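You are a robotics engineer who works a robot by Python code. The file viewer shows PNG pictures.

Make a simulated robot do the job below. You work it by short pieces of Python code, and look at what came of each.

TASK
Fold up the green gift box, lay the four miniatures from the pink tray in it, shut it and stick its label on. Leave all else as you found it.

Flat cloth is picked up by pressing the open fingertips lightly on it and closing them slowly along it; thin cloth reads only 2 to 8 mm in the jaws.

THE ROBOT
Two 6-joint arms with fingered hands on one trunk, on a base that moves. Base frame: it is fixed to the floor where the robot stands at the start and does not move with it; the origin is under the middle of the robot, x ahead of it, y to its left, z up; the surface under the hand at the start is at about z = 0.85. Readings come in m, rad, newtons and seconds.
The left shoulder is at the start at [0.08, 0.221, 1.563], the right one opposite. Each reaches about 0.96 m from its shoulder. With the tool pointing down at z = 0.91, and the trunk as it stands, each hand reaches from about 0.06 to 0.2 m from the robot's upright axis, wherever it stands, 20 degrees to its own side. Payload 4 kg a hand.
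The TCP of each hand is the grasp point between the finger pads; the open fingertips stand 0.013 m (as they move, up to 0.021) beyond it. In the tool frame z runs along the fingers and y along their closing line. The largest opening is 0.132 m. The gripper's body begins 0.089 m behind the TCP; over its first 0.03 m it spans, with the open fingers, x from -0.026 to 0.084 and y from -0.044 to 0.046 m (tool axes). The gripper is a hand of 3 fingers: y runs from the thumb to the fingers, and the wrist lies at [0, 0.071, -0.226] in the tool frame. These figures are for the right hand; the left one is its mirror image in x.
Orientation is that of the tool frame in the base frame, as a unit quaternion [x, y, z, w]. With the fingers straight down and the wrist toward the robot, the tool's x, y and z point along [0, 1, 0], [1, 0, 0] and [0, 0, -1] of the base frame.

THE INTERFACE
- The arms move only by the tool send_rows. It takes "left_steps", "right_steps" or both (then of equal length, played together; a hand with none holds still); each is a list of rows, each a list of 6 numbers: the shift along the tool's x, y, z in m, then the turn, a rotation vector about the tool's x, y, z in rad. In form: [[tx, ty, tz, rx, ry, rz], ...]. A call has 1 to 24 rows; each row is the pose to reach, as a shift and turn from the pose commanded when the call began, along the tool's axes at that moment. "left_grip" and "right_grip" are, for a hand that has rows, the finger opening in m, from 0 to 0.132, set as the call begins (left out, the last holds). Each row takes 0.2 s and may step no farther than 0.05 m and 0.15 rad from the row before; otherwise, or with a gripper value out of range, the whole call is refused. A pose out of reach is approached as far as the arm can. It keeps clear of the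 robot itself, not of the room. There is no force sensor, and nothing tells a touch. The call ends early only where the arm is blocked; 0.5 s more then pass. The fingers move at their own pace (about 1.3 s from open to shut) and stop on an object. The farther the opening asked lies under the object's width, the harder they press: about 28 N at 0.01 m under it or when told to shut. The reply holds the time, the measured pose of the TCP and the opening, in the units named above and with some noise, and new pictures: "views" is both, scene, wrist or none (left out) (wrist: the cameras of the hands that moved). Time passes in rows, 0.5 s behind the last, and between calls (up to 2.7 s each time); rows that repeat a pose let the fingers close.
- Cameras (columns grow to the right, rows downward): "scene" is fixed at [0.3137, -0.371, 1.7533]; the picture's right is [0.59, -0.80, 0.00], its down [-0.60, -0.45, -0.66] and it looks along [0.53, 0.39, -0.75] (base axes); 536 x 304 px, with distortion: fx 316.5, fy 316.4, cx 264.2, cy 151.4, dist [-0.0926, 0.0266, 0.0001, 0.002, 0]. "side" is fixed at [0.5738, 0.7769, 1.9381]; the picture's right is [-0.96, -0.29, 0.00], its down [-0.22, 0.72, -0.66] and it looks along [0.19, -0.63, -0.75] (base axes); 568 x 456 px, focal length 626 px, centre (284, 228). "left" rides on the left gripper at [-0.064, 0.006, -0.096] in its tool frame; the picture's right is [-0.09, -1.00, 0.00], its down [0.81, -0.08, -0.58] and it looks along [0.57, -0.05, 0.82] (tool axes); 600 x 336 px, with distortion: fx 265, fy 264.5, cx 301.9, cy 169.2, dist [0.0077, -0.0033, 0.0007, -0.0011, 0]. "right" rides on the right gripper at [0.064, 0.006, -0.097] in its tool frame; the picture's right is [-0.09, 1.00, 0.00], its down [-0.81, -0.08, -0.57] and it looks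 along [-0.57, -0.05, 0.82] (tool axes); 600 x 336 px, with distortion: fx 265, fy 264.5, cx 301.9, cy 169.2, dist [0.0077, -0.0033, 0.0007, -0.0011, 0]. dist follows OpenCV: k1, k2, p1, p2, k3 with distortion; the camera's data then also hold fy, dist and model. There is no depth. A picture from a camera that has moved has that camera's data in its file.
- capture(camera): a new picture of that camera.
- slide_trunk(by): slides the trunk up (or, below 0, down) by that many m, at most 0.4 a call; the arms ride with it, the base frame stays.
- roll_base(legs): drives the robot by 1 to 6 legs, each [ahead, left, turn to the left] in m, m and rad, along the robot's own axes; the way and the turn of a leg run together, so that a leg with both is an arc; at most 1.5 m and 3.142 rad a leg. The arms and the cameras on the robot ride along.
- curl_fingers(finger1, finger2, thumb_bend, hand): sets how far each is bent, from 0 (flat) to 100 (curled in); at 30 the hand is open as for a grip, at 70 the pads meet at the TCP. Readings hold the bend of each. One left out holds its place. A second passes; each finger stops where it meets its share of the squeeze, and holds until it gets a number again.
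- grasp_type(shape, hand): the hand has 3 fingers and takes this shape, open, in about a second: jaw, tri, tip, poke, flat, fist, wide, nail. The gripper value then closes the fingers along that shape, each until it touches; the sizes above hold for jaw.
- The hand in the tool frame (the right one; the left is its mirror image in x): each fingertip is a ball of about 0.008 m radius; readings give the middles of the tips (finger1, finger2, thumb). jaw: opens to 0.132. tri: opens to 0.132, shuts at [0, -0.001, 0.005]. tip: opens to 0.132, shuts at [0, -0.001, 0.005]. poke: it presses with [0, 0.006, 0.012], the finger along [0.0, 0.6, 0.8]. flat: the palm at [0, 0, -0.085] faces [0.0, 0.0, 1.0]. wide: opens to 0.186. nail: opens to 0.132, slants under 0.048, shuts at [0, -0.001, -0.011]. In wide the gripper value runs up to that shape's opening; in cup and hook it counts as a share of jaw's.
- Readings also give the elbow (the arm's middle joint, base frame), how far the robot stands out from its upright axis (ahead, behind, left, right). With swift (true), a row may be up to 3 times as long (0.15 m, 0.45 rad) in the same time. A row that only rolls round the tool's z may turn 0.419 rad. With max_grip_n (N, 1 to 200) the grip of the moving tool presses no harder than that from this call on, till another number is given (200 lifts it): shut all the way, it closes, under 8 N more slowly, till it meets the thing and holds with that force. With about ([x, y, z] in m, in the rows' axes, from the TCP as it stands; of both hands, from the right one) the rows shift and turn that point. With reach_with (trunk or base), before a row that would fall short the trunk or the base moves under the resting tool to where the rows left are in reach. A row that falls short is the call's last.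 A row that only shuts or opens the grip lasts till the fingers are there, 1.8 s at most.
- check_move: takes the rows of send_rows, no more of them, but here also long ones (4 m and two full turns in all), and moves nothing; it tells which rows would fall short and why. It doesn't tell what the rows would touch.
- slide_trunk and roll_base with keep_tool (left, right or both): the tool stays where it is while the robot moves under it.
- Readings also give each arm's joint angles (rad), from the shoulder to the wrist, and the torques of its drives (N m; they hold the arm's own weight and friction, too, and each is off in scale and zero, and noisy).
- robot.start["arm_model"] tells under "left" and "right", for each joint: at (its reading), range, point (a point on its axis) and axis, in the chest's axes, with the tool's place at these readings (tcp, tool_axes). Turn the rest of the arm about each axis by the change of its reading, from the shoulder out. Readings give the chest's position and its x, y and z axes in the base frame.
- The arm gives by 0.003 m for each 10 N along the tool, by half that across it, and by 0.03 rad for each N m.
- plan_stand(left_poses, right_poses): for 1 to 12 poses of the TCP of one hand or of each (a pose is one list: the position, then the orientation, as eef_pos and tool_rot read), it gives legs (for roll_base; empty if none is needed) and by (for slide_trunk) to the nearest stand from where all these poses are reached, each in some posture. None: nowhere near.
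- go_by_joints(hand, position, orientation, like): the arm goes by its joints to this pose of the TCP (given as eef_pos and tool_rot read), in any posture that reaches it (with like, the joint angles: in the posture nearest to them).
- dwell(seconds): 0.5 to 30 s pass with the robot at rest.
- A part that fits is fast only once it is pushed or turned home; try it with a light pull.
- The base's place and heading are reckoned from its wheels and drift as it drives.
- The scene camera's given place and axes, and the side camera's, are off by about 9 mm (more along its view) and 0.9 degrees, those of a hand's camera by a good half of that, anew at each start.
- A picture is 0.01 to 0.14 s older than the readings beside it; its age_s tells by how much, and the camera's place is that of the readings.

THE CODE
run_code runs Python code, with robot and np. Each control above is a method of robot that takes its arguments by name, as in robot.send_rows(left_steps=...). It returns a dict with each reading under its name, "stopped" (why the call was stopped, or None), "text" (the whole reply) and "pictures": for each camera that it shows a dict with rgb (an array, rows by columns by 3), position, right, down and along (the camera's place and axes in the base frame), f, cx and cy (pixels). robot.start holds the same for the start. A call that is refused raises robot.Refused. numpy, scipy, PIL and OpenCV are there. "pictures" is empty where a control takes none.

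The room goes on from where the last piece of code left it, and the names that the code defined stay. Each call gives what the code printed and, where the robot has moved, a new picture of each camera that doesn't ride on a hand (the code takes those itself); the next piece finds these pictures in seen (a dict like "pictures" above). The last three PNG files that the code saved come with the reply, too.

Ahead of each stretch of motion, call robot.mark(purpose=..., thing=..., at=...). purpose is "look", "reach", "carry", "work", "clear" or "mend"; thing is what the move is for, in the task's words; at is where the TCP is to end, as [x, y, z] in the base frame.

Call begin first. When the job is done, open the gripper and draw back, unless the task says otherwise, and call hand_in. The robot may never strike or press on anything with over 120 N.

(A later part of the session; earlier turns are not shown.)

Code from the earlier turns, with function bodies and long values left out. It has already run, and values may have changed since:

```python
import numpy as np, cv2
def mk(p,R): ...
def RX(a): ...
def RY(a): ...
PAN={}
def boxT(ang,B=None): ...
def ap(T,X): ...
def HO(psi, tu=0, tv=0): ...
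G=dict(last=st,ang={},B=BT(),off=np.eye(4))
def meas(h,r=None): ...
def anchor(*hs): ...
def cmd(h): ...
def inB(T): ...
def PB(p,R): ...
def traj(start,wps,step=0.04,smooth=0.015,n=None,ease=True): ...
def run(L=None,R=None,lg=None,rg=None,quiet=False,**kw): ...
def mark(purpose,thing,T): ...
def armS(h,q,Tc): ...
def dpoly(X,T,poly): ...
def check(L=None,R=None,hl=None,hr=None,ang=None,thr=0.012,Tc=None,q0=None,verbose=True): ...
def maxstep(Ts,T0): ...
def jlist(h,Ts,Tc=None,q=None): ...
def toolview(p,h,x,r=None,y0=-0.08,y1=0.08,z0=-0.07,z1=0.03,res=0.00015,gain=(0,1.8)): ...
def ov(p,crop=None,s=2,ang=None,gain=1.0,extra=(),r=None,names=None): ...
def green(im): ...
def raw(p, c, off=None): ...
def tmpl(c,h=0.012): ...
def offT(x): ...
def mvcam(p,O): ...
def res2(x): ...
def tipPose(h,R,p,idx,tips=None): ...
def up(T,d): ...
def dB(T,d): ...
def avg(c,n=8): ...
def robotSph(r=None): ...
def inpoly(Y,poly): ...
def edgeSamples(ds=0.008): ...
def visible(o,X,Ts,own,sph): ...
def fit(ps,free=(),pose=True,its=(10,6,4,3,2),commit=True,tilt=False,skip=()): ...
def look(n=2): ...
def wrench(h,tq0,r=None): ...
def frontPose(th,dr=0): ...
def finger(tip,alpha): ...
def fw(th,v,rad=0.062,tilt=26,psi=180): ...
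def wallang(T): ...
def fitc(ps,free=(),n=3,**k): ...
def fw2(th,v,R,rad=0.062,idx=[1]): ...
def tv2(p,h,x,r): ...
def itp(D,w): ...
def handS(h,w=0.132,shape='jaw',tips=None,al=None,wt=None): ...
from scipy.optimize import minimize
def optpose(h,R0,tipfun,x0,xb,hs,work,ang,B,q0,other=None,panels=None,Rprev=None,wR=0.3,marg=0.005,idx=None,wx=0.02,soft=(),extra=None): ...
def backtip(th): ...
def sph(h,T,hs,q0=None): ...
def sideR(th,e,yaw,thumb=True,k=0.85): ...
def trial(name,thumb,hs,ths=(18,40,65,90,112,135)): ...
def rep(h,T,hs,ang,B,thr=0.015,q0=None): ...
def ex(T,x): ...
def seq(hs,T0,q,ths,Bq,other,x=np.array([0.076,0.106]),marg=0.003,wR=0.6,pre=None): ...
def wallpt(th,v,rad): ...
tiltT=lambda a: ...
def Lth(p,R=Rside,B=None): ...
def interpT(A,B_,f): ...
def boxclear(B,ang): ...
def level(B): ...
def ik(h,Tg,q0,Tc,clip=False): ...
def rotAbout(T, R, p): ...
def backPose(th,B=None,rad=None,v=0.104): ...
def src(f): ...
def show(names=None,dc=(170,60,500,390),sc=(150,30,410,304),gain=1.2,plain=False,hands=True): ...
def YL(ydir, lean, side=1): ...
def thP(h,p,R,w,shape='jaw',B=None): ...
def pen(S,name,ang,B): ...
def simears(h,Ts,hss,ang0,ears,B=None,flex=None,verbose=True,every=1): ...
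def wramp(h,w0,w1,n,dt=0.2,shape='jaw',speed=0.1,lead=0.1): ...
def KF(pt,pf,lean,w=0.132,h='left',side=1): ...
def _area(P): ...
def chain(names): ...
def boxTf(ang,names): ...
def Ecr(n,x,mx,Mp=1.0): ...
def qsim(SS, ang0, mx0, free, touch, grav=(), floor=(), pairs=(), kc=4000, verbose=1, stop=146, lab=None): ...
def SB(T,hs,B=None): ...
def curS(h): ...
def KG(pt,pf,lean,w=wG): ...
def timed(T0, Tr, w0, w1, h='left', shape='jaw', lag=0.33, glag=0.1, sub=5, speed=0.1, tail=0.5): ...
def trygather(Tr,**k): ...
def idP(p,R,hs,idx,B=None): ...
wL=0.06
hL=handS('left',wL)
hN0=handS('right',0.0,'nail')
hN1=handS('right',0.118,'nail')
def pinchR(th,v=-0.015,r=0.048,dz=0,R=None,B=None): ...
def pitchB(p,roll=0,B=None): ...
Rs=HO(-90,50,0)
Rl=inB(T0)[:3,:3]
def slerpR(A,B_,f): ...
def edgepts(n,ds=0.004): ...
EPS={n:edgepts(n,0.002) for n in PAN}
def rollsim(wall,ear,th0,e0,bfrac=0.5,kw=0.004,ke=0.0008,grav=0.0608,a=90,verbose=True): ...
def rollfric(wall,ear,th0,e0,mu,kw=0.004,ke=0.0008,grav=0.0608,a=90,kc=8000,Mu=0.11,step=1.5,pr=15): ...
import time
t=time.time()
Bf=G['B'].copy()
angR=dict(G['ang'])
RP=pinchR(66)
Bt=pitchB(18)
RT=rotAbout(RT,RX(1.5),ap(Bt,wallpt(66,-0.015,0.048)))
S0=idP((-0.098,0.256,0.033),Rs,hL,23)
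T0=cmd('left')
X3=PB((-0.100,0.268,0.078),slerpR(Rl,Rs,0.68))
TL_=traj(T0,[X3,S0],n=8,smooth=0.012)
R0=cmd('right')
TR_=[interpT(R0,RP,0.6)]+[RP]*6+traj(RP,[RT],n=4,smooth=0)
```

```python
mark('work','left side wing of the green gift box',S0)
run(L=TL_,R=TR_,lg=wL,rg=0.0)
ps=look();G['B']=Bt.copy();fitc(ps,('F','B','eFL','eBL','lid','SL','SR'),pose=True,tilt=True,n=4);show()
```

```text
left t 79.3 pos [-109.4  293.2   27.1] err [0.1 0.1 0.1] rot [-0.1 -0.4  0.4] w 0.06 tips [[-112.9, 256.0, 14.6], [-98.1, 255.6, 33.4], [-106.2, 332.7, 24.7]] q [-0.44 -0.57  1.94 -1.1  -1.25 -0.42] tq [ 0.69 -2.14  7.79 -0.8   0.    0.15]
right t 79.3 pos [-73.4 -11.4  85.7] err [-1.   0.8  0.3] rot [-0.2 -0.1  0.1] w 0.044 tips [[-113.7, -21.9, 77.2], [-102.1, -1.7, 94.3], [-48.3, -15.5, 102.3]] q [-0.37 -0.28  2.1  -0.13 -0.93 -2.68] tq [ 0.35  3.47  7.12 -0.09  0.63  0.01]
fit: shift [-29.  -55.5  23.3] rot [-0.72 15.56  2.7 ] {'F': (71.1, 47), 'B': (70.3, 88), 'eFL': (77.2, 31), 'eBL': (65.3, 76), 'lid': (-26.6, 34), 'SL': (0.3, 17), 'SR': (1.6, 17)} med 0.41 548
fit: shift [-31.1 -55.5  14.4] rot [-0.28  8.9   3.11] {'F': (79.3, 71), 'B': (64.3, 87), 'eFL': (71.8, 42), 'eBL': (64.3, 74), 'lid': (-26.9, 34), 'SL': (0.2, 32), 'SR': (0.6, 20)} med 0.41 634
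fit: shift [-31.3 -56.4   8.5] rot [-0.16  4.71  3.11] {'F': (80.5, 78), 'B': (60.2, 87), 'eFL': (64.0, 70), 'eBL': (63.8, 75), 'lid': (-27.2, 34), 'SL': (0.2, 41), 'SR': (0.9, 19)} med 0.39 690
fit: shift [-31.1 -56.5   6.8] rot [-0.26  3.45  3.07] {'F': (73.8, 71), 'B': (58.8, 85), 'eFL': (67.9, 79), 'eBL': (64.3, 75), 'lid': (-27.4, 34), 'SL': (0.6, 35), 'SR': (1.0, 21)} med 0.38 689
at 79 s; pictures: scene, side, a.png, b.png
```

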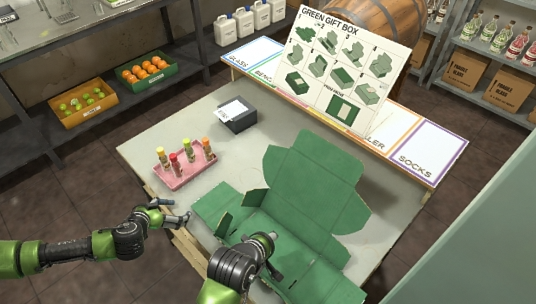

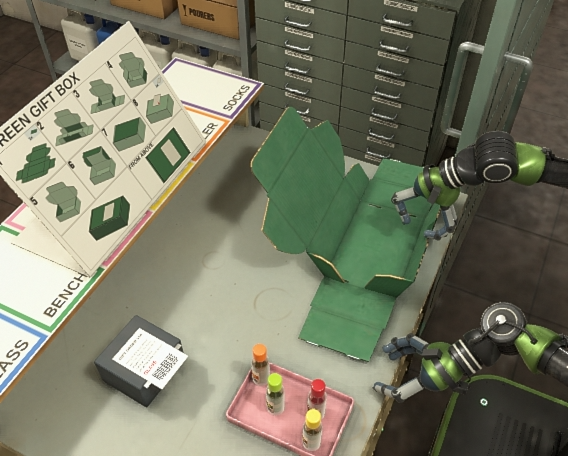

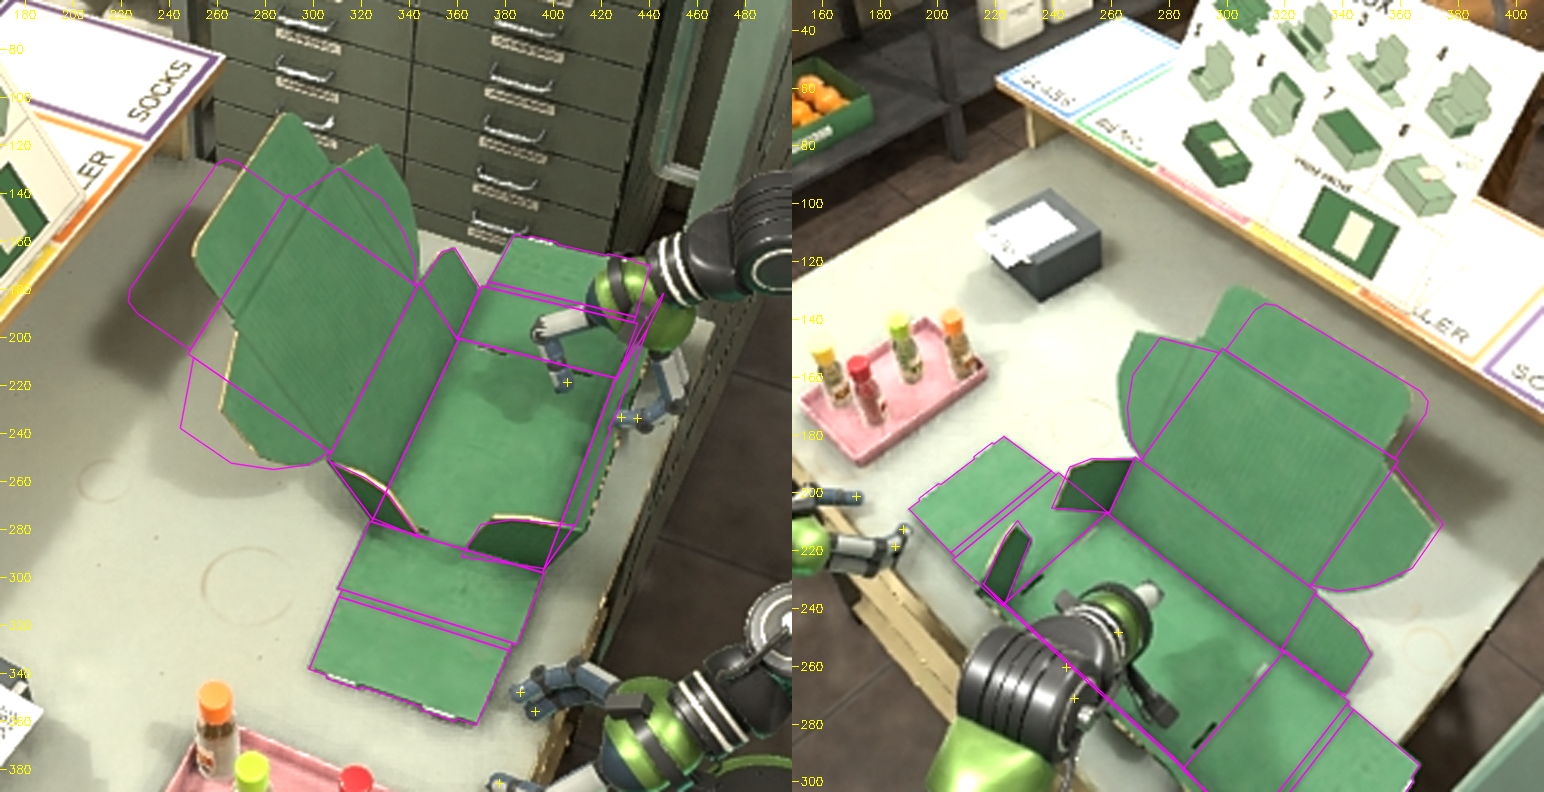

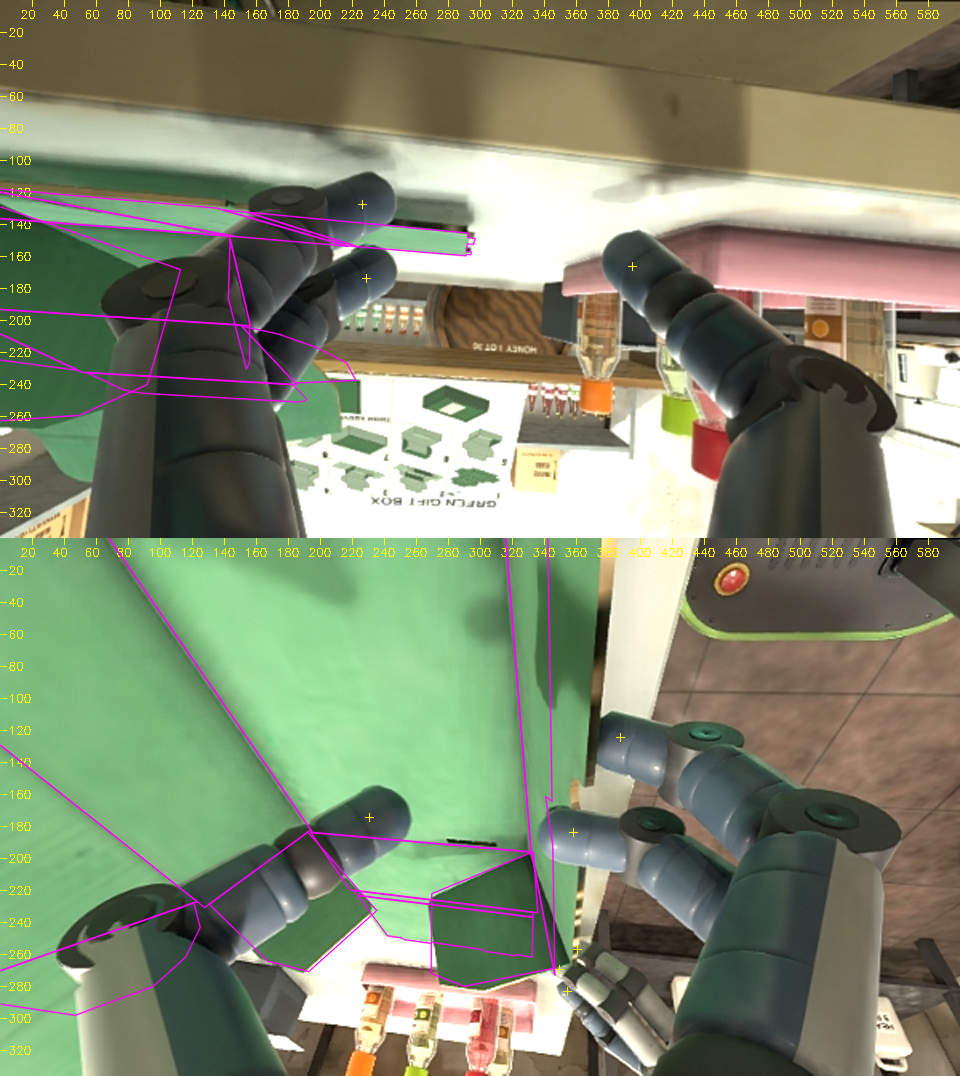

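```python
print(G['last']['text'])
r=robot.capture(camera='right');print(r['text'])
G['ang'].update(lid=0,F=68,eFL=71)
ps=look();fitc(ps,('F','B','eFL','eBL'),pose=True,tilt=True,n=3);show()
```

```text
time: 79.3
left_eef_pos: [0.5653, 0.1672, 0.8763]
left_tool_rot: [0.904, -0.045, 0.425, 0.022]
left_width: 0.06
left_shape: wide
left_bend: [52.0, 52.0, 52.0]
left_fingertips: [[-0.012, 0.0372, 0.0052], [0.0119, 0.0377, 0.0046], [0.0004, -0.0395, 0.0042]]
left_joint angles: [-0.445, -0.574, 0.0, 1.936, -1.1, -1.251, -0.417]
left_joint torques: [0.69, -2.14, -0.72, 7.79, -0.8, 0.0, 0.15]
left_elbow: [0.1132, 0.2963, 1.1266]
right_eef_pos: [0.5687, -0.1395, 0.9349]
right_tool_rot: [-0.655, 0.742, 0.012, 0.144]
right_width: 0.044
right_shape: nail
right_bend: [51.0, 63.0, 48.0]
right_fingertips: [[0.0121, 0.0408, -0.0013], [-0.0115, 0.0272, -0.0111], [0.0003, -0.0277, -0.0125]]
right_joint angles: [-0.37, -0.284, 0.0, 2.103, -0.129, -0.932, -2.684]
right_joint torques: [0.35, 3.47, 0.52, 7.12, -0.09, 0.63, 0.01]
right_elbow: [0.1213, -0.2499, 1.0913]
left joints allow a turn about the tool's z of: [1.396, -1.92]
right joints allow a turn about the tool's z of: [1.571, -0.175]
trunk travel left (down, up): [-0.715, 0.125]
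robot x, y, heading: [0.1432, -0.0053, -0.144]
stands out: [0.511, 0.29, 0.365, 0.313]
chest position: [0.1452, -0.0053, 1.4636]
chest axes: [[0.9886, -0.1506, -0.0006], [0.1506, 0.9886, -0.0002], [0.0006, 0.0001, 1.0]]
taken
fit: shift [-23.3 -58.   11.1] rot [-0.26  5.35  4.17] {'F': (63.7, 64), 'B': (56.8, 89), 'eFL': (76.8, 77), 'eBL': (63.1, 72)} med 0.32 732
fit: shift [-22.5 -57.6  10.6] rot [-0.6   6.98  4.22] {'F': (70.5, 97), 'B': (57.9, 84), 'eFL': (71.5, 99), 'eBL': (64.8, 73)} med 0.3 795
fit: shift [-22.7 -57.2  11.4] rot [-0.37  6.83  4.22] {'F': (71.0, 95), 'B': (57.6, 76), 'eFL': (71.3, 102), 'eBL': (64.3, 73)} med 0.33 796
at 81 s; pictures: a.png, b.png
```

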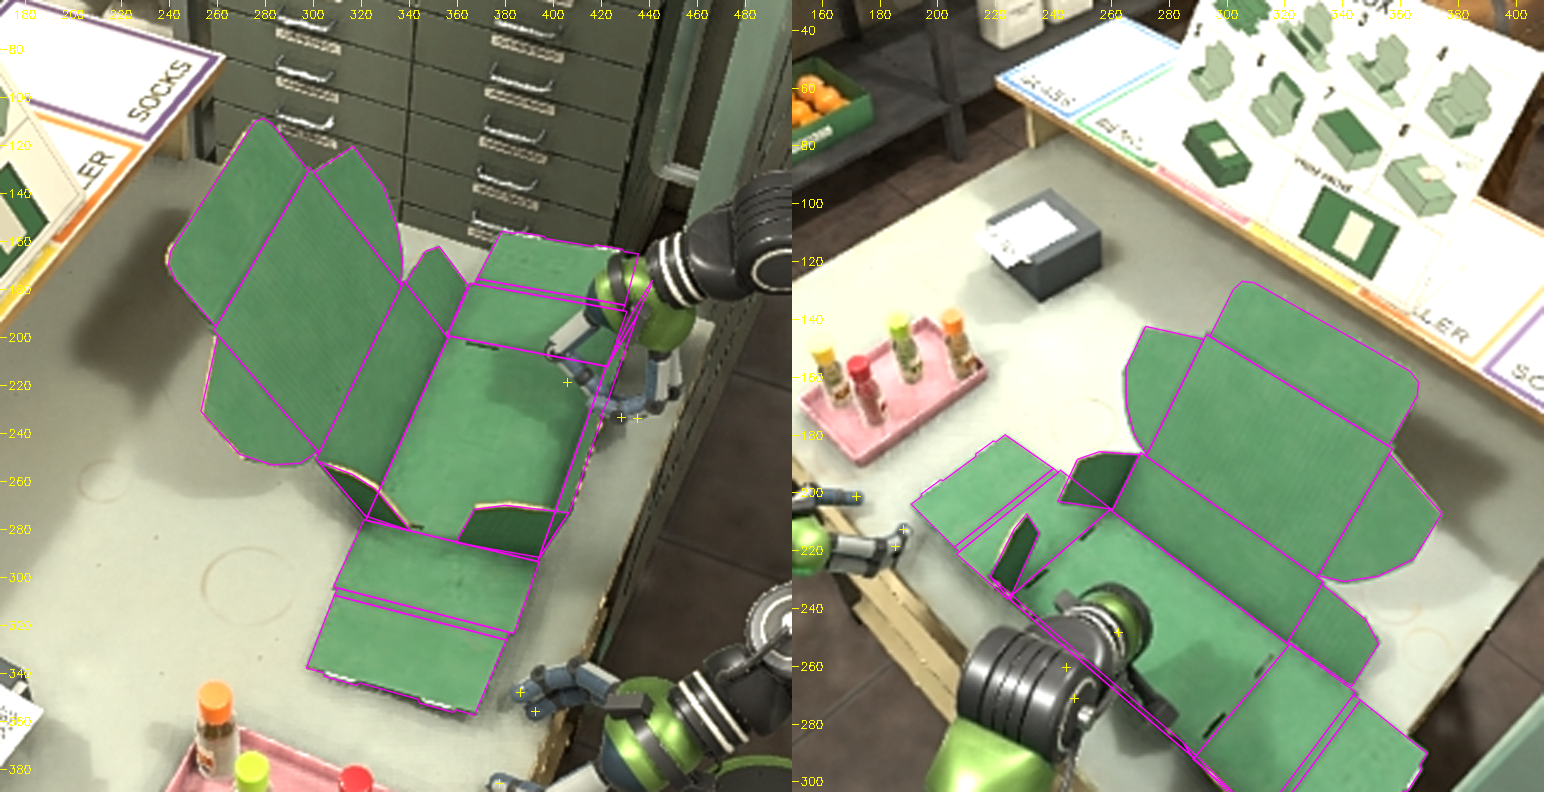

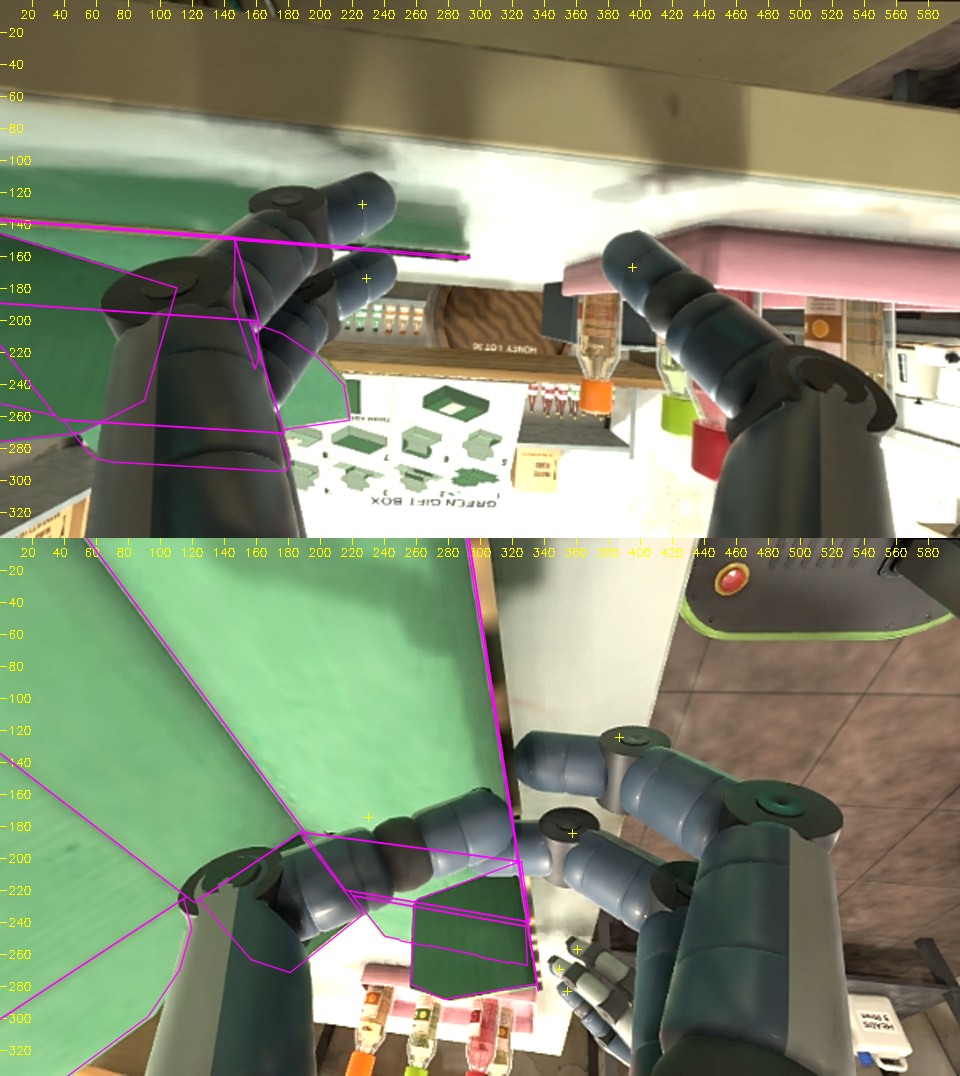

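```python
import linecache
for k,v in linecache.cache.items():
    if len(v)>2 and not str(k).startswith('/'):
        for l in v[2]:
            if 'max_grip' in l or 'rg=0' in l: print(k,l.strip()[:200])
print(r.keys());print({k:v for k,v in r.items() if k not in('pictures',)})
```

```text
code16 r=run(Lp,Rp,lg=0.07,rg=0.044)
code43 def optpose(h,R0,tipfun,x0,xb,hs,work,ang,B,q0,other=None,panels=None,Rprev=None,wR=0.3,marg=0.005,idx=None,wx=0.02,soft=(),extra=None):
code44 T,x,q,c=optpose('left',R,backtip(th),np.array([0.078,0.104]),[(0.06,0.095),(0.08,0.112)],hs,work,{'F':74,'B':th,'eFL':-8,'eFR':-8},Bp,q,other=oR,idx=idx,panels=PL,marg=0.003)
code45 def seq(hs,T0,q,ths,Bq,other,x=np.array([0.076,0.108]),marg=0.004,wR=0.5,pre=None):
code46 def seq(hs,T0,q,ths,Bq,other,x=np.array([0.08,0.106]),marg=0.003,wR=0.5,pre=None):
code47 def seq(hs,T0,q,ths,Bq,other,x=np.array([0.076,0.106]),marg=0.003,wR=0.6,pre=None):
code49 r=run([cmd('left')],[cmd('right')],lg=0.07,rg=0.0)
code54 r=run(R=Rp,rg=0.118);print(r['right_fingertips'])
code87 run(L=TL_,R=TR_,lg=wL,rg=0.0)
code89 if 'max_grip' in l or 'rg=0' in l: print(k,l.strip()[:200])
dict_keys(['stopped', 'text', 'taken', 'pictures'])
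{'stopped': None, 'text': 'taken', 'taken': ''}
at 81 s; pictures: none, as the robot has not moved
```

```python
Bn=G['B'].copy();back=ap(Bn,[0.0785,0,0]);Bl=level(Bn);Bl[:3,3]+=np.r_[(back-ap(Bl,[0.0785,0,0]))[:2],0]
anchor('right');R0=cmd('right');pp=ap(R0,[0,0.001,-0.0125]);pl=ap(np.linalg.inv(Bn),pp);print(np.round(pl*1000,1))
R1=R0.copy();R1[:3,3]+=ap(Bl,pl)-pp+[0,0,-0.001]
G['B']=Bl;Bf=Bl.copy()
RP=pinchR(68,v=-0.022)
mark('mend','front wall of the green gift box',RP)
run(R=[interpT(R0,R1,0.6),R1])
run(R=[R1,interpT(R1,RP,0.2),interpT(R1,RP,0.7),RP],rg=0.028)
print(G['last']['right_bend'],G['last']['right_fingertips'])
G['ang'].update(F=68,B=59)
ps=look();fitc(ps,('F','B','eFL','eBL'),pose=True,n=3);show()
```

```text
[-94.6 -11.5  75.4]
right t 82.3 pos [-91.9  -9.5  62.8] err [-0.6 -0.7  0.2] rot [ 0.   0.2 -0.1] w 0.0 tips [[-114.4, -23.1, 68.2], [-93.3, -0.7, 77.3], [-99.9, -12.6, 77.2]] q [-0.38 -0.32  2.06 -0.15 -0.86 -2.66] tq [-0.08  2.73  6.86 -0.17  0.73  0.02]
right t 84.6 pos [-93.1 -20.6  34.2] err [ 0.2 -1.1  0.6] rot [0.4 0.1 0.1] w 0.0282 tips [[-116.9, -33.5, 38.3], [-116.2, -10.4, 43.3], [-72.5, -23.9, 49.3]] q [-0.35 -0.33  1.99 -0.11 -0.78 -2.72] tq [ 1.16  2.85  6.36 -0.05  0.68  0.02]
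[67.0, 67.0, 48.0] [[0.0117, 0.0223, -0.0107], [-0.0119, 0.0216, -0.0106], [0.0001, -0.0229, -0.0117]]
fit: shift [-23.6 -57.3   0. ] rot [0.   0.   4.22] {'F': (65.2, 102), 'B': (57.4, 79), 'eFL': (71.9, 101), 'eBL': (64.4, 72)} med 0.31 786
fit: shift [-23.6 -57.3   0. ] rot [0.   0.   4.23] {'F': (65.2, 99), 'B': (57.4, 79), 'eFL': (72.0, 101), 'eBL': (64.5, 72)} med 0.31 783
fit: shift [-23.6 -57.3   0. ] rot [0.   0.   4.23] {'F': (65.2, 99), 'B': (57.4, 79), 'eFL': (71.9, 101), 'eBL': (64.5, 72)} med 0.31 783
at 85 s; pictures: scene, side, a.png, b.png
```

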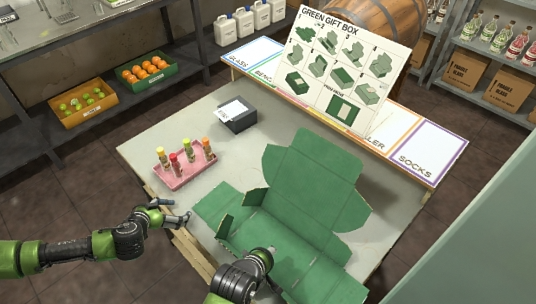

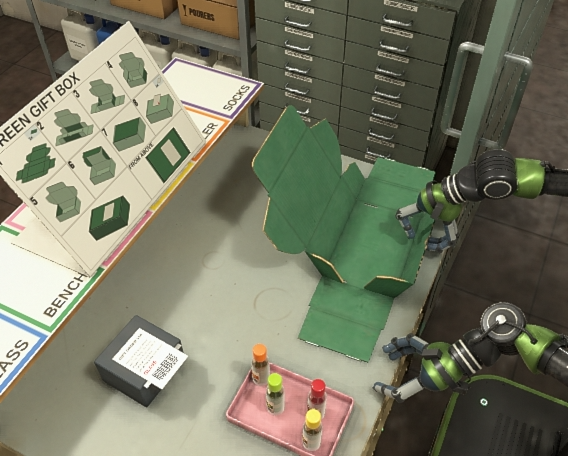

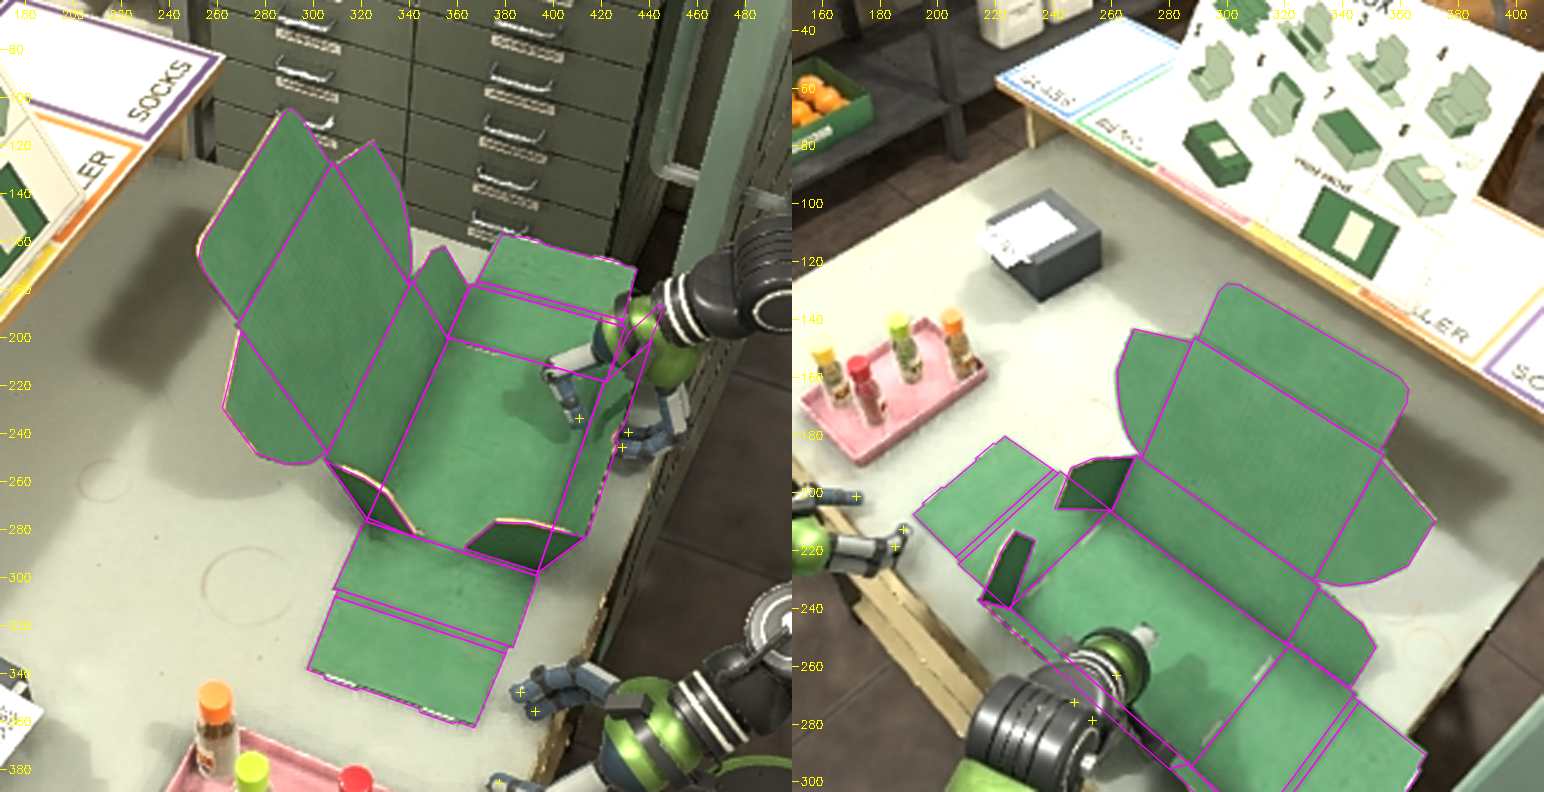

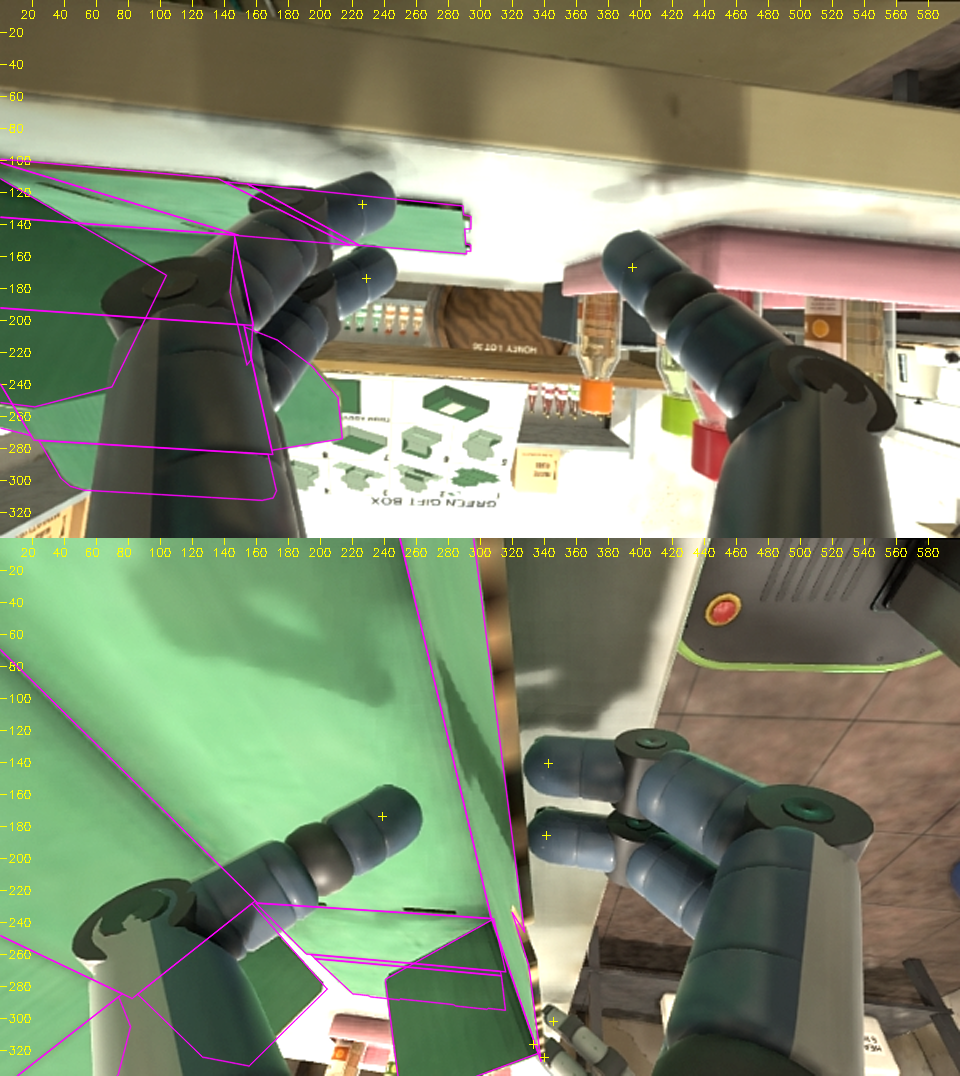

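```python
G['B']=level(G['B']);Bf=G['B'].copy();angR=dict(G['ang'])
mark('work','front wall of the green gift box',up(cmd('right'),0.05))
r=run(R=[cmd('right')],rg=0.0);print(r['right_bend'],r['right_fingertips'])
if r['right_width']<0.004:
    RP=cmd('right');tp=np.array(r['right_fingertips']);pp=ap(meas('right'),(tp[0]+tp[1])/4+tp[2]/2);pl=ap(np.linalg.inv(Bf),pp);print(np.round(pl*1000,1))
    Bt=pitchB(18);RT=RP.copy();RT[:3,3]+=ap(Bt,pl)-pp;RT=rotAbout(RT,RX(1.5),ap(Bt,pl))
    run(R=traj(RP,[RT],n=4,smooth=0))
    G['B']=Bt.copy()
ps=look();fitc(ps,('F','B','eFL','eBL','SL','SR'),pose=True,tilt=True,n=4);show()
```

```text
right t 86.4 pos [-92.6 -20.5  34. ] err [ 0.3 -1.   0.4] rot [0.3 0.1 0.1] w 0.0007 tips [[-100.3, -35.0, 42.2], [-101.7, -11.0, 47.1], [-87.9, -24.0, 48.3]] q [-0.35 -0.33  1.99 -0.11 -0.78 -2.72] tq [0.72 3.04 6.67 0.05 0.62 0.05]
[76.0, 75.0, 59.0] [[0.0124, 0.0057, -0.0123], [-0.0121, 0.0071, -0.0122], [0.0004, -0.0072, -0.0137]]
[-94.5 -23.5  46.5]
right t 87.8 pos [-71.4 -20.2  84.7] err [-1.3 -1.  -0.2] rot [0.1 0.2 0.3] w 0.0005 tips [[-79.0, -34.9, 92.6], [-80.5, -11.0, 98.1], [-66.6, -24.0, 98.9]] q [-0.31 -0.26  2.09 -0.04 -0.93 -2.78] tq [ 1.12  5.25  7.79 -0.05  0.71  0.11]
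fit: shift [ -7.7 -59.2  26.8] rot [-0.82 18.28  3.04] {'F': (55.6, 82), 'B': (54.5, 95), 'eFL': (72.3, 96), 'eBL': (64.1, 65), 'SL': (0.4, 40), 'SR': (0.7, 26)} med 0.31 804
fit: shift [ -7.3 -59.1  26.8] rot [-0.89 18.32  3.05] {'F': (55.2, 80), 'B': (54.6, 92), 'eFL': (72.3, 99), 'eBL': (64.4, 66), 'SL': (0.5, 37), 'SR': (0.6, 25)} med 0.33 798
fit: shift [ -7.3 -59.2  26.8] rot [-0.89 18.34  3.03] {'F': (55.2, 79), 'B': (54.6, 93), 'eFL': (72.2, 99), 'eBL': (64.4, 65), 'SL': (0.5, 36), 'SR': (0.6, 25)} med 0.33 796
fit: shift [ -7.3 -59.2  26.8] rot [-0.89 18.34  3.04] {'F': (55.2, 80), 'B': (54.6, 92), 'eFL': (72.2, 97), 'eBL': (64.4, 65), 'SL': (0.5, 36), 'SR': (0.6, 25)} med 0.33 794
at 88 s; pictures: scene, side, a.png, b.png
```

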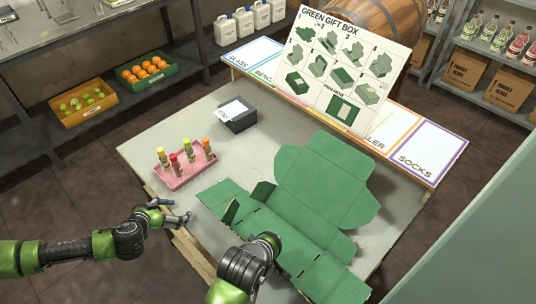

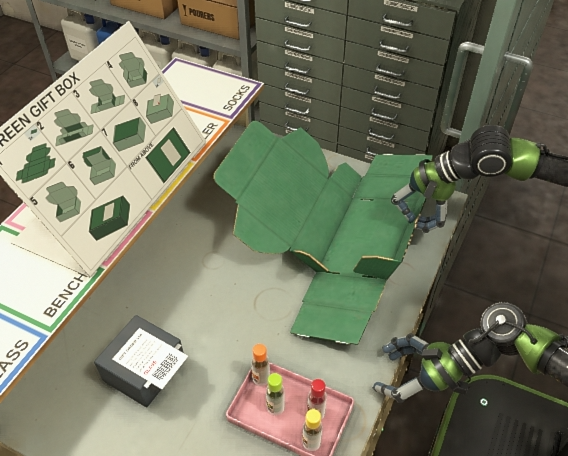

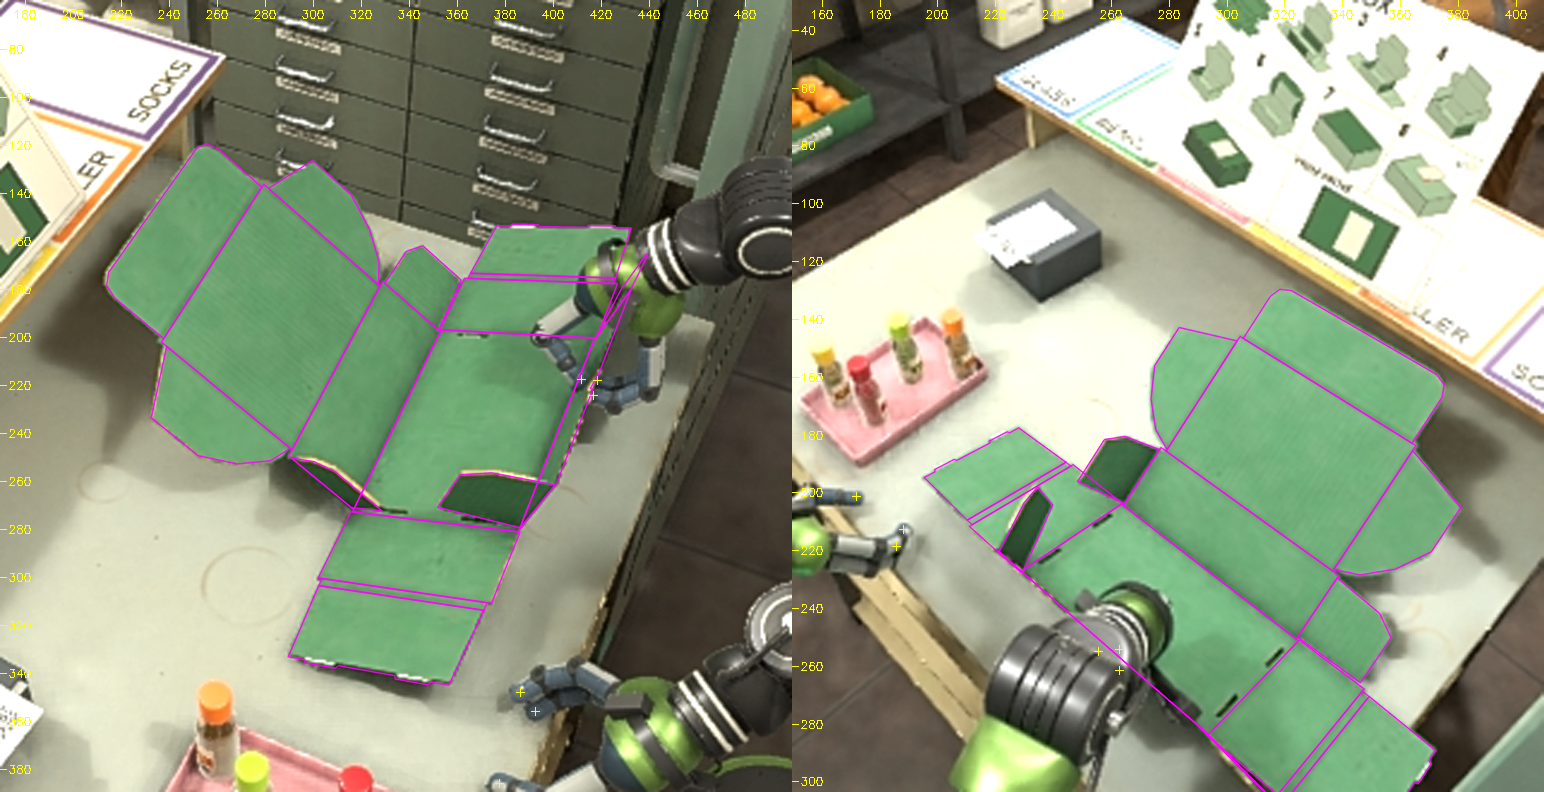

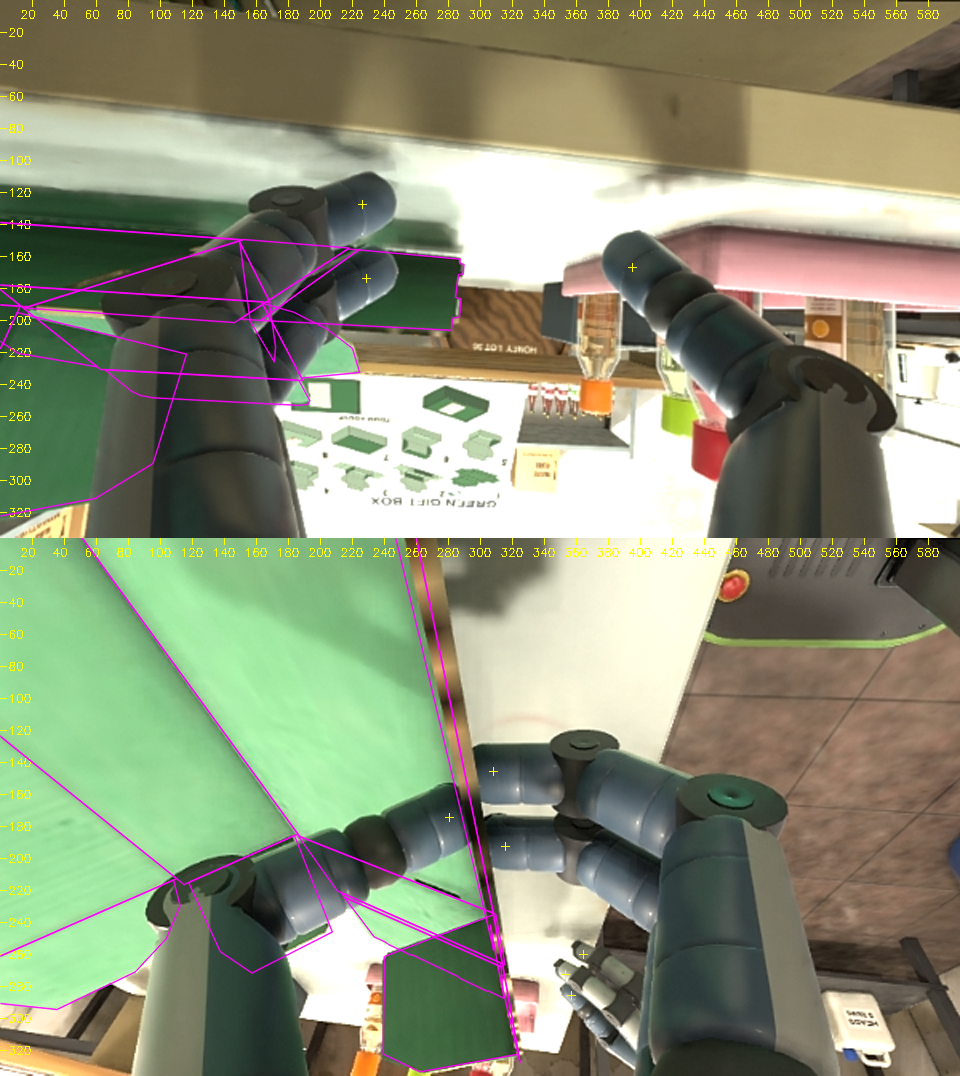

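```python
Bn=G['B'].copy();Bi=np.linalg.inv(Bf)
print('front edge',np.round(ap(Bi@Bn,[[-0.0735,0.256,0],[-0.072,0.2845,0]])*1000,1))
anchor('left','right')
tpR=np.array(G['last']['right_fingertips']);pR=(tpR[0]+tpR[1])/4+tpR[2]/2
pw=ap(np.linalg.inv(boxT(G['ang'],Bn)['F']),ap(meas('right'),pR));print('pinch on wall',np.round(pw*1000,1));rP=-pw[0]-0.0785
def arcpt(a,d,u,off=0.009): a=np.radians(a);return np.array([u,0.122+d*np.cos(a)+off*np.sin(a),0.001+d*np.sin(a)-off*np.cos(a)])
def ILpt(ph,s,u,a=90,off=0.009,bf=0.5):
    T=boxTf({'SL':a,'TL':ph*bf,'IL':ph*(1-bf)},chain(['IL']))['IL'];return ap(T,[u,0.208+s,-off])
def LP(p,tu,tv,idx=23,psi=-90,hs=None): return idP(p,HO(psi,tu,tv),hs or hL,idx,Bf)
S1=LP((-0.034,0.254,0.033),50,0)
W1=[LP(arcpt(24,0.136,-0.044),49,-4),LP(arcpt(42,0.136,-0.047),45,-15),LP(arcpt(60,0.136,-0.040),36,-28),LP(arcpt(76,0.136,-0.022),24,-37),LP(arcpt(86,0.136,-0.008),17,-40)]
T0=cmd('left')
TLa=traj(T0,[S1],n=3,smooth=0,ease=False);TLb=traj(S1,W1,step=0.036,smooth=0.008);print(len(TLb),maxstep(TLa+TLb,T0))
Td=traj(S1,W1,step=0.004,smooth=0.008)
SS=[SB(T,hL,Bf) for T in Td]
o,m=qsim(SS,{**angR,'SL':18,'TL':0,'IL':0},{'SL':18},['SL','TL','IL'],['SL','TL','IL'],grav=['SL','IL'],verbose=6)
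G['B']=Bf.copy()
check(L=Td,R=[pinchR(70,v=-0.0235)],hl=hL,hr=hN0,ang=[{**a,'eFL':max(72,a['SL']),'eBL':max(64,a['SL'])} for a in o],thr=0.02)
```

```text
front edge [[-48.7 254.4  48.2]
 [-46.7 282.8  47.5]]
pinch on wall [-125.4  -22.6   -1.5]
10 (np.float64(0.021563791947041888), 0.10734883436840348)
0 SL 18 TL 0 IL 0 | IL:s21(-43,255,-2) 31.0N
6 SL 18 TL -0 IL -0 | IL:s9(-67,249,-2) 30.7N
12 SL 9 TL 1 IL 1 | 
18 SL 9 TL 1 IL 1 | 
24 SL 9 TL 1 IL 1 | 
30 SL 9 TL 1 IL 1 | 
36 SL 9 TL 1 IL 1 | 
42 SL 9 TL 1 IL 1 | 
48 SL 9 TL 1 IL 1 | 
54 SL 9 TL 1 IL 1 | 
60 SL 9 TL 1 IL 1 | 
66 SL 9 TL 1 IL 1 | 
72 SL 9 TL 1 IL 1 | 
78 SL 9 TL 1 IL 1 | 
79 SL 9 TL 1 IL 1 | 
n 80 jointmargin {'left': (0.29, 4, 79), 'right': (0.28, 5, 79)} maxdq {'left': 0.02, 'right': 0.0} qend {'left': [-0.08, -0.08, 2.01, -0.06, -1.71, -1.24], 'right': [-0.34, -0.32, 1.98, -0.11, -0.78, -2.73]}
   l f1-IL -8@5 ; l f2-IL -8@5 ; r f2-F -7@0 ; r f1-F -5@0 ; r th-F 4@0 ; l f1-table 8@0 ; l th-table 17@0 ; LR - 156@79,f1,body
at 88 s; pictures: none, as the robot has not moved
```

```python
o,m=qsim(SS,{**angR,'SL':27,'TL':0,'IL':0},{'SL':22},['SL','TL','IL'],['SL','TL','IL'],grav=['SL','IL'],verbose=6)
check(L=Td,R=[pinchR(70,v=-0.0235)],hl=hL,hr=hN0,ang=[{**a,'eFL':max(72,a['SL']),'eBL':max(64,a['SL'])} for a in o],thr=0.02)
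for T in TLa: rep('left',T,hL,G['ang'],Bn)
```

```text
0 SL 24 TL -2 IL -2 | IL:s19(-51,254,-3) 28.1N
6 SL 35 TL 4 IL 4 | IL:s16(-83,263,-5) 2.6N
12 SL 39 TL 5 IL 5 | IL:s17(-76,265,-10) 1.2N
18 SL 44 TL 5 IL 5 | IL:s17(-77,271,-9) 1.2N
24 SL 48 TL 6 IL 5 | IL:s17(-76,277,-10) 1.2N
30 SL 52 TL 6 IL 6 | IL:s16(-80,288,-7) 1.7N
36 SL 55 TL 6 IL 5 | IL:s17(-70,284,-10) 1.0N
42 SL 57 TL 6 IL 6 | IL:s17(-67,289,-9) 1.2N
48 SL 62 TL 5 IL 5 | IL:s7(-70,261,-10) 1.2N
54 SL 66 TL 5 IL 5 | IL:s7(-65,263,-10) 1.2N
60 SL 69 TL 5 IL 5 | IL:s7(-59,266,-10) 1.1N
66 SL 73 TL 5 IL 5 | IL:s11(-45,248,-9) 1.3N
72 SL 79 TL 5 IL 5 | IL:s11(-38,249,-9) 1.3N
78 SL 84 TL 5 IL 5 | IL:s11(-31,251,-9) 1.3N
79 SL 84 TL 5 IL 5 | IL:s11(-31,252,-9) 1.3N
n 80 jointmargin {'left': (0.29, 4, 79), 'right': (0.28, 5, 79)} maxdq {'left': 0.02, 'right': 0.0} qend {'left': [-0.08, -0.08, 2.01, -0.06, -1.71, -1.24], 'right': [-0.34, -0.32, 1.98, -0.11, -0.78, -2.73]}
   l f2-IL -7@5 ; r f2-F -7@0 ; r f1-F -5@0 ; l f1-IL -0@66 ; r th-F 4@0 ; l f1-table 8@0 ; l th-table 17@0 ; LR - 156@79,f1,body
  q [-0.39 -0.51  1.9  -1.09 -1.23 -0.48] m 0.64 e 0.0 f1-table 7; th-tray 28;
  q [-0.35 -0.46  1.87 -1.08 -1.21 -0.52] m 0.69 e 0.0 f1-table 7; f2-IL 9; th-tray 26;
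  q [-0.32 -0.4   1.84 -1.07 -1.2  -0.55] m 0.73 e 0.0 f2-IL -6; f1-table 7; th-tray 26;
at 88 s; pictures: none, as the robot has not moved
```

```python
Bq=level(Bn);d=np.linalg.inv(Bq)@Bf;Bq=Bq@mk([d[0,3],0,0],np.eye(3));Bf=Bq.copy();G['B']=Bf.copy();Bi=np.linalg.inv(Bf)
print('front edge',np.round(ap(Bi@Bn,[[-0.0735,0.256,0]])*1000,1))
fe=ap(Bi@Bn,[-0.0735,0.256,0])[0]
S1=LP((fe+0.012,0.254,0.032),50,0)
W1=[LP(arcpt(24,0.134,-0.049),49,-4),LP(arcpt(42,0.133,-0.050),45,-15),LP(arcpt(60,0.135,-0.040),36,-28),LP(arcpt(76,0.138,-0.018),24,-37),LP(arcpt(87,0.140,-0.002),17,-40)]
T0=cmd('left')
TLa=traj(T0,[S1],n=3,smooth=0,ease=False);TLb=traj(S1,W1,n=11,smooth=0.008)
R0=cmd('right');Rr=inB(R0)[:3,:3]
def RPp(th,rot,dz): return PB(wallpt(th,pw[1],rP)+[0,0,dz]-RY(rot)@Rr@pR,RY(rot)@Rr)
Rd=RPp(73,0,-0.005);Ru=RPp(90,13,-0.005)
print(np.round(inB(Rd)[:3,3]*1000),np.round(inB(Ru)[:3,3]*1000),np.round(inB(Ru)[:3,2],2))
TRb=traj(R0,[Rd],n=4,smooth=0)+[Rd]*4+[RPp(79,4.5,-0.005),RPp(85,9,-0.005),Ru]
check(L=TLb[-4:],R=TRb[-4:],hl=hL,hr=hN0,ang={**angR,'F':90,'SL':88,'eFL':90,'eBL':90},thr=0.02)
print(maxstep(TLa+TLb,T0),maxstep(TRb,R0))
mark('work','left side wall of the green gift box',TLb[-1])
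run(L=TLa+TLb,R=[R0]*3+TRb)
G['ang'].update(F=89,SL=85,TL=4,IL=4,eFL=88,eBL=88,B=58,SR=0)
ps=look();fitc(ps,('F','B','eFL','eBL','SL','TL','IL'),pose=True,tilt=True,n=4);show()
```

```text
front edge [[-53.8 256.1  48.2]]
[-90. -19.  28.] [-80. -19.  30.] [-0.06  0.24 -0.97]
n 4 jointmargin {'left': (0.28, 4, 3), 'right': (0.18, 5, 3)} maxdq {'left': 0.09, 'right': 0.11} qend {'left': [-0.09, -0.05, 1.99, -0.05, -1.72, -1.26], 'right': [-0.27, -0.16, 1.88, 0.04, -1.05, -2.82]}
   r th-F -9@1 ; l f1-IL -2@3 ; r f2-F -1@3 ; r f1-F -0@3 ; l f2-IL 2@3 ; r cam-F 18@3 ; LR - 147@3,f1,body
(np.float64(0.020976693440215965), 0.09639487518618495) (np.float64(0.01987238281759003), 0.07853981633974484)
left t 91.1 pos [-15.  166.1 115.4] err [-0.1 -1.5 -2. ] rot [-0.2  0.  -0.2] w 0.06 tips [[-25.1, 132.2, 132.9], [-2.4, 136.6, 139.0], [-13.3, 193.7, 86.9]] q [-0.09 -0.06  2.   -0.05 -1.72 -1.26] tq [0.93 7.36 7.54 0.1  0.12 0.07]
right t 91.1 pos [-78.3 -20.5  34.3] err [ 1.3 -1.2  3.9] rot [-0.  -0.4 -0.4] w 0.001 tips [[-84.3, -34.1, 43.5], [-84.1, -11.6, 49.1], [-71.9, -24.4, 48.8]] q [-0.28 -0.17  1.91  0.03 -1.06 -2.8 ] tq [ 0.69  3.86  2.41 -0.48  0.31 -0.07]
fit: shift [-17.7 -61.9   2.7] rot [-1.09 -2.66  0.55] {'F': (90.9, 39), 'B': (50.4, 53), 'eFL': (81.6, 39), 'eBL': (75.0, 60), 'SL': (82.6, 60), 'TL': (-58.5, 13), 'IL': (72.4, 35)} med 0.51 547
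fit: shift [-13.4 -66.9   2.1] rot [-0.42 -0.22 -0.88] {'F': (82.5, 51), 'B': (51.3, 67), 'eFL': (71.8, 44), 'eBL': (67.6, 72), 'SL': (78.2, 52), 'TL': (-114.0, 14), 'IL': (128.5, 34)} med 0.32 699
fit: shift [-13.5 -66.9   2. ] rot [-0.4  -0.32 -0.89] {'F': (82.7, 50), 'B': (51.2, 66), 'eFL': (72.0, 44), 'eBL': (67.6, 74), 'SL': (79.0, 47), 'TL': (-129.3, 11), 'IL': (141.1, 35)} med 0.32 693
fit: shift [-13.5 -66.9   2.1] rot [-0.4  -0.27 -0.88] {'F': (82.6, 50), 'B': (51.2, 66), 'eFL': (71.9, 44), 'eBL': (67.6, 74), 'SL': (78.9, 50), 'TL': (-131.7, 13), 'IL': (143.5, 35)} med 0.31 698
at 91 s; pictures: scene, side, a.png, b.png
```

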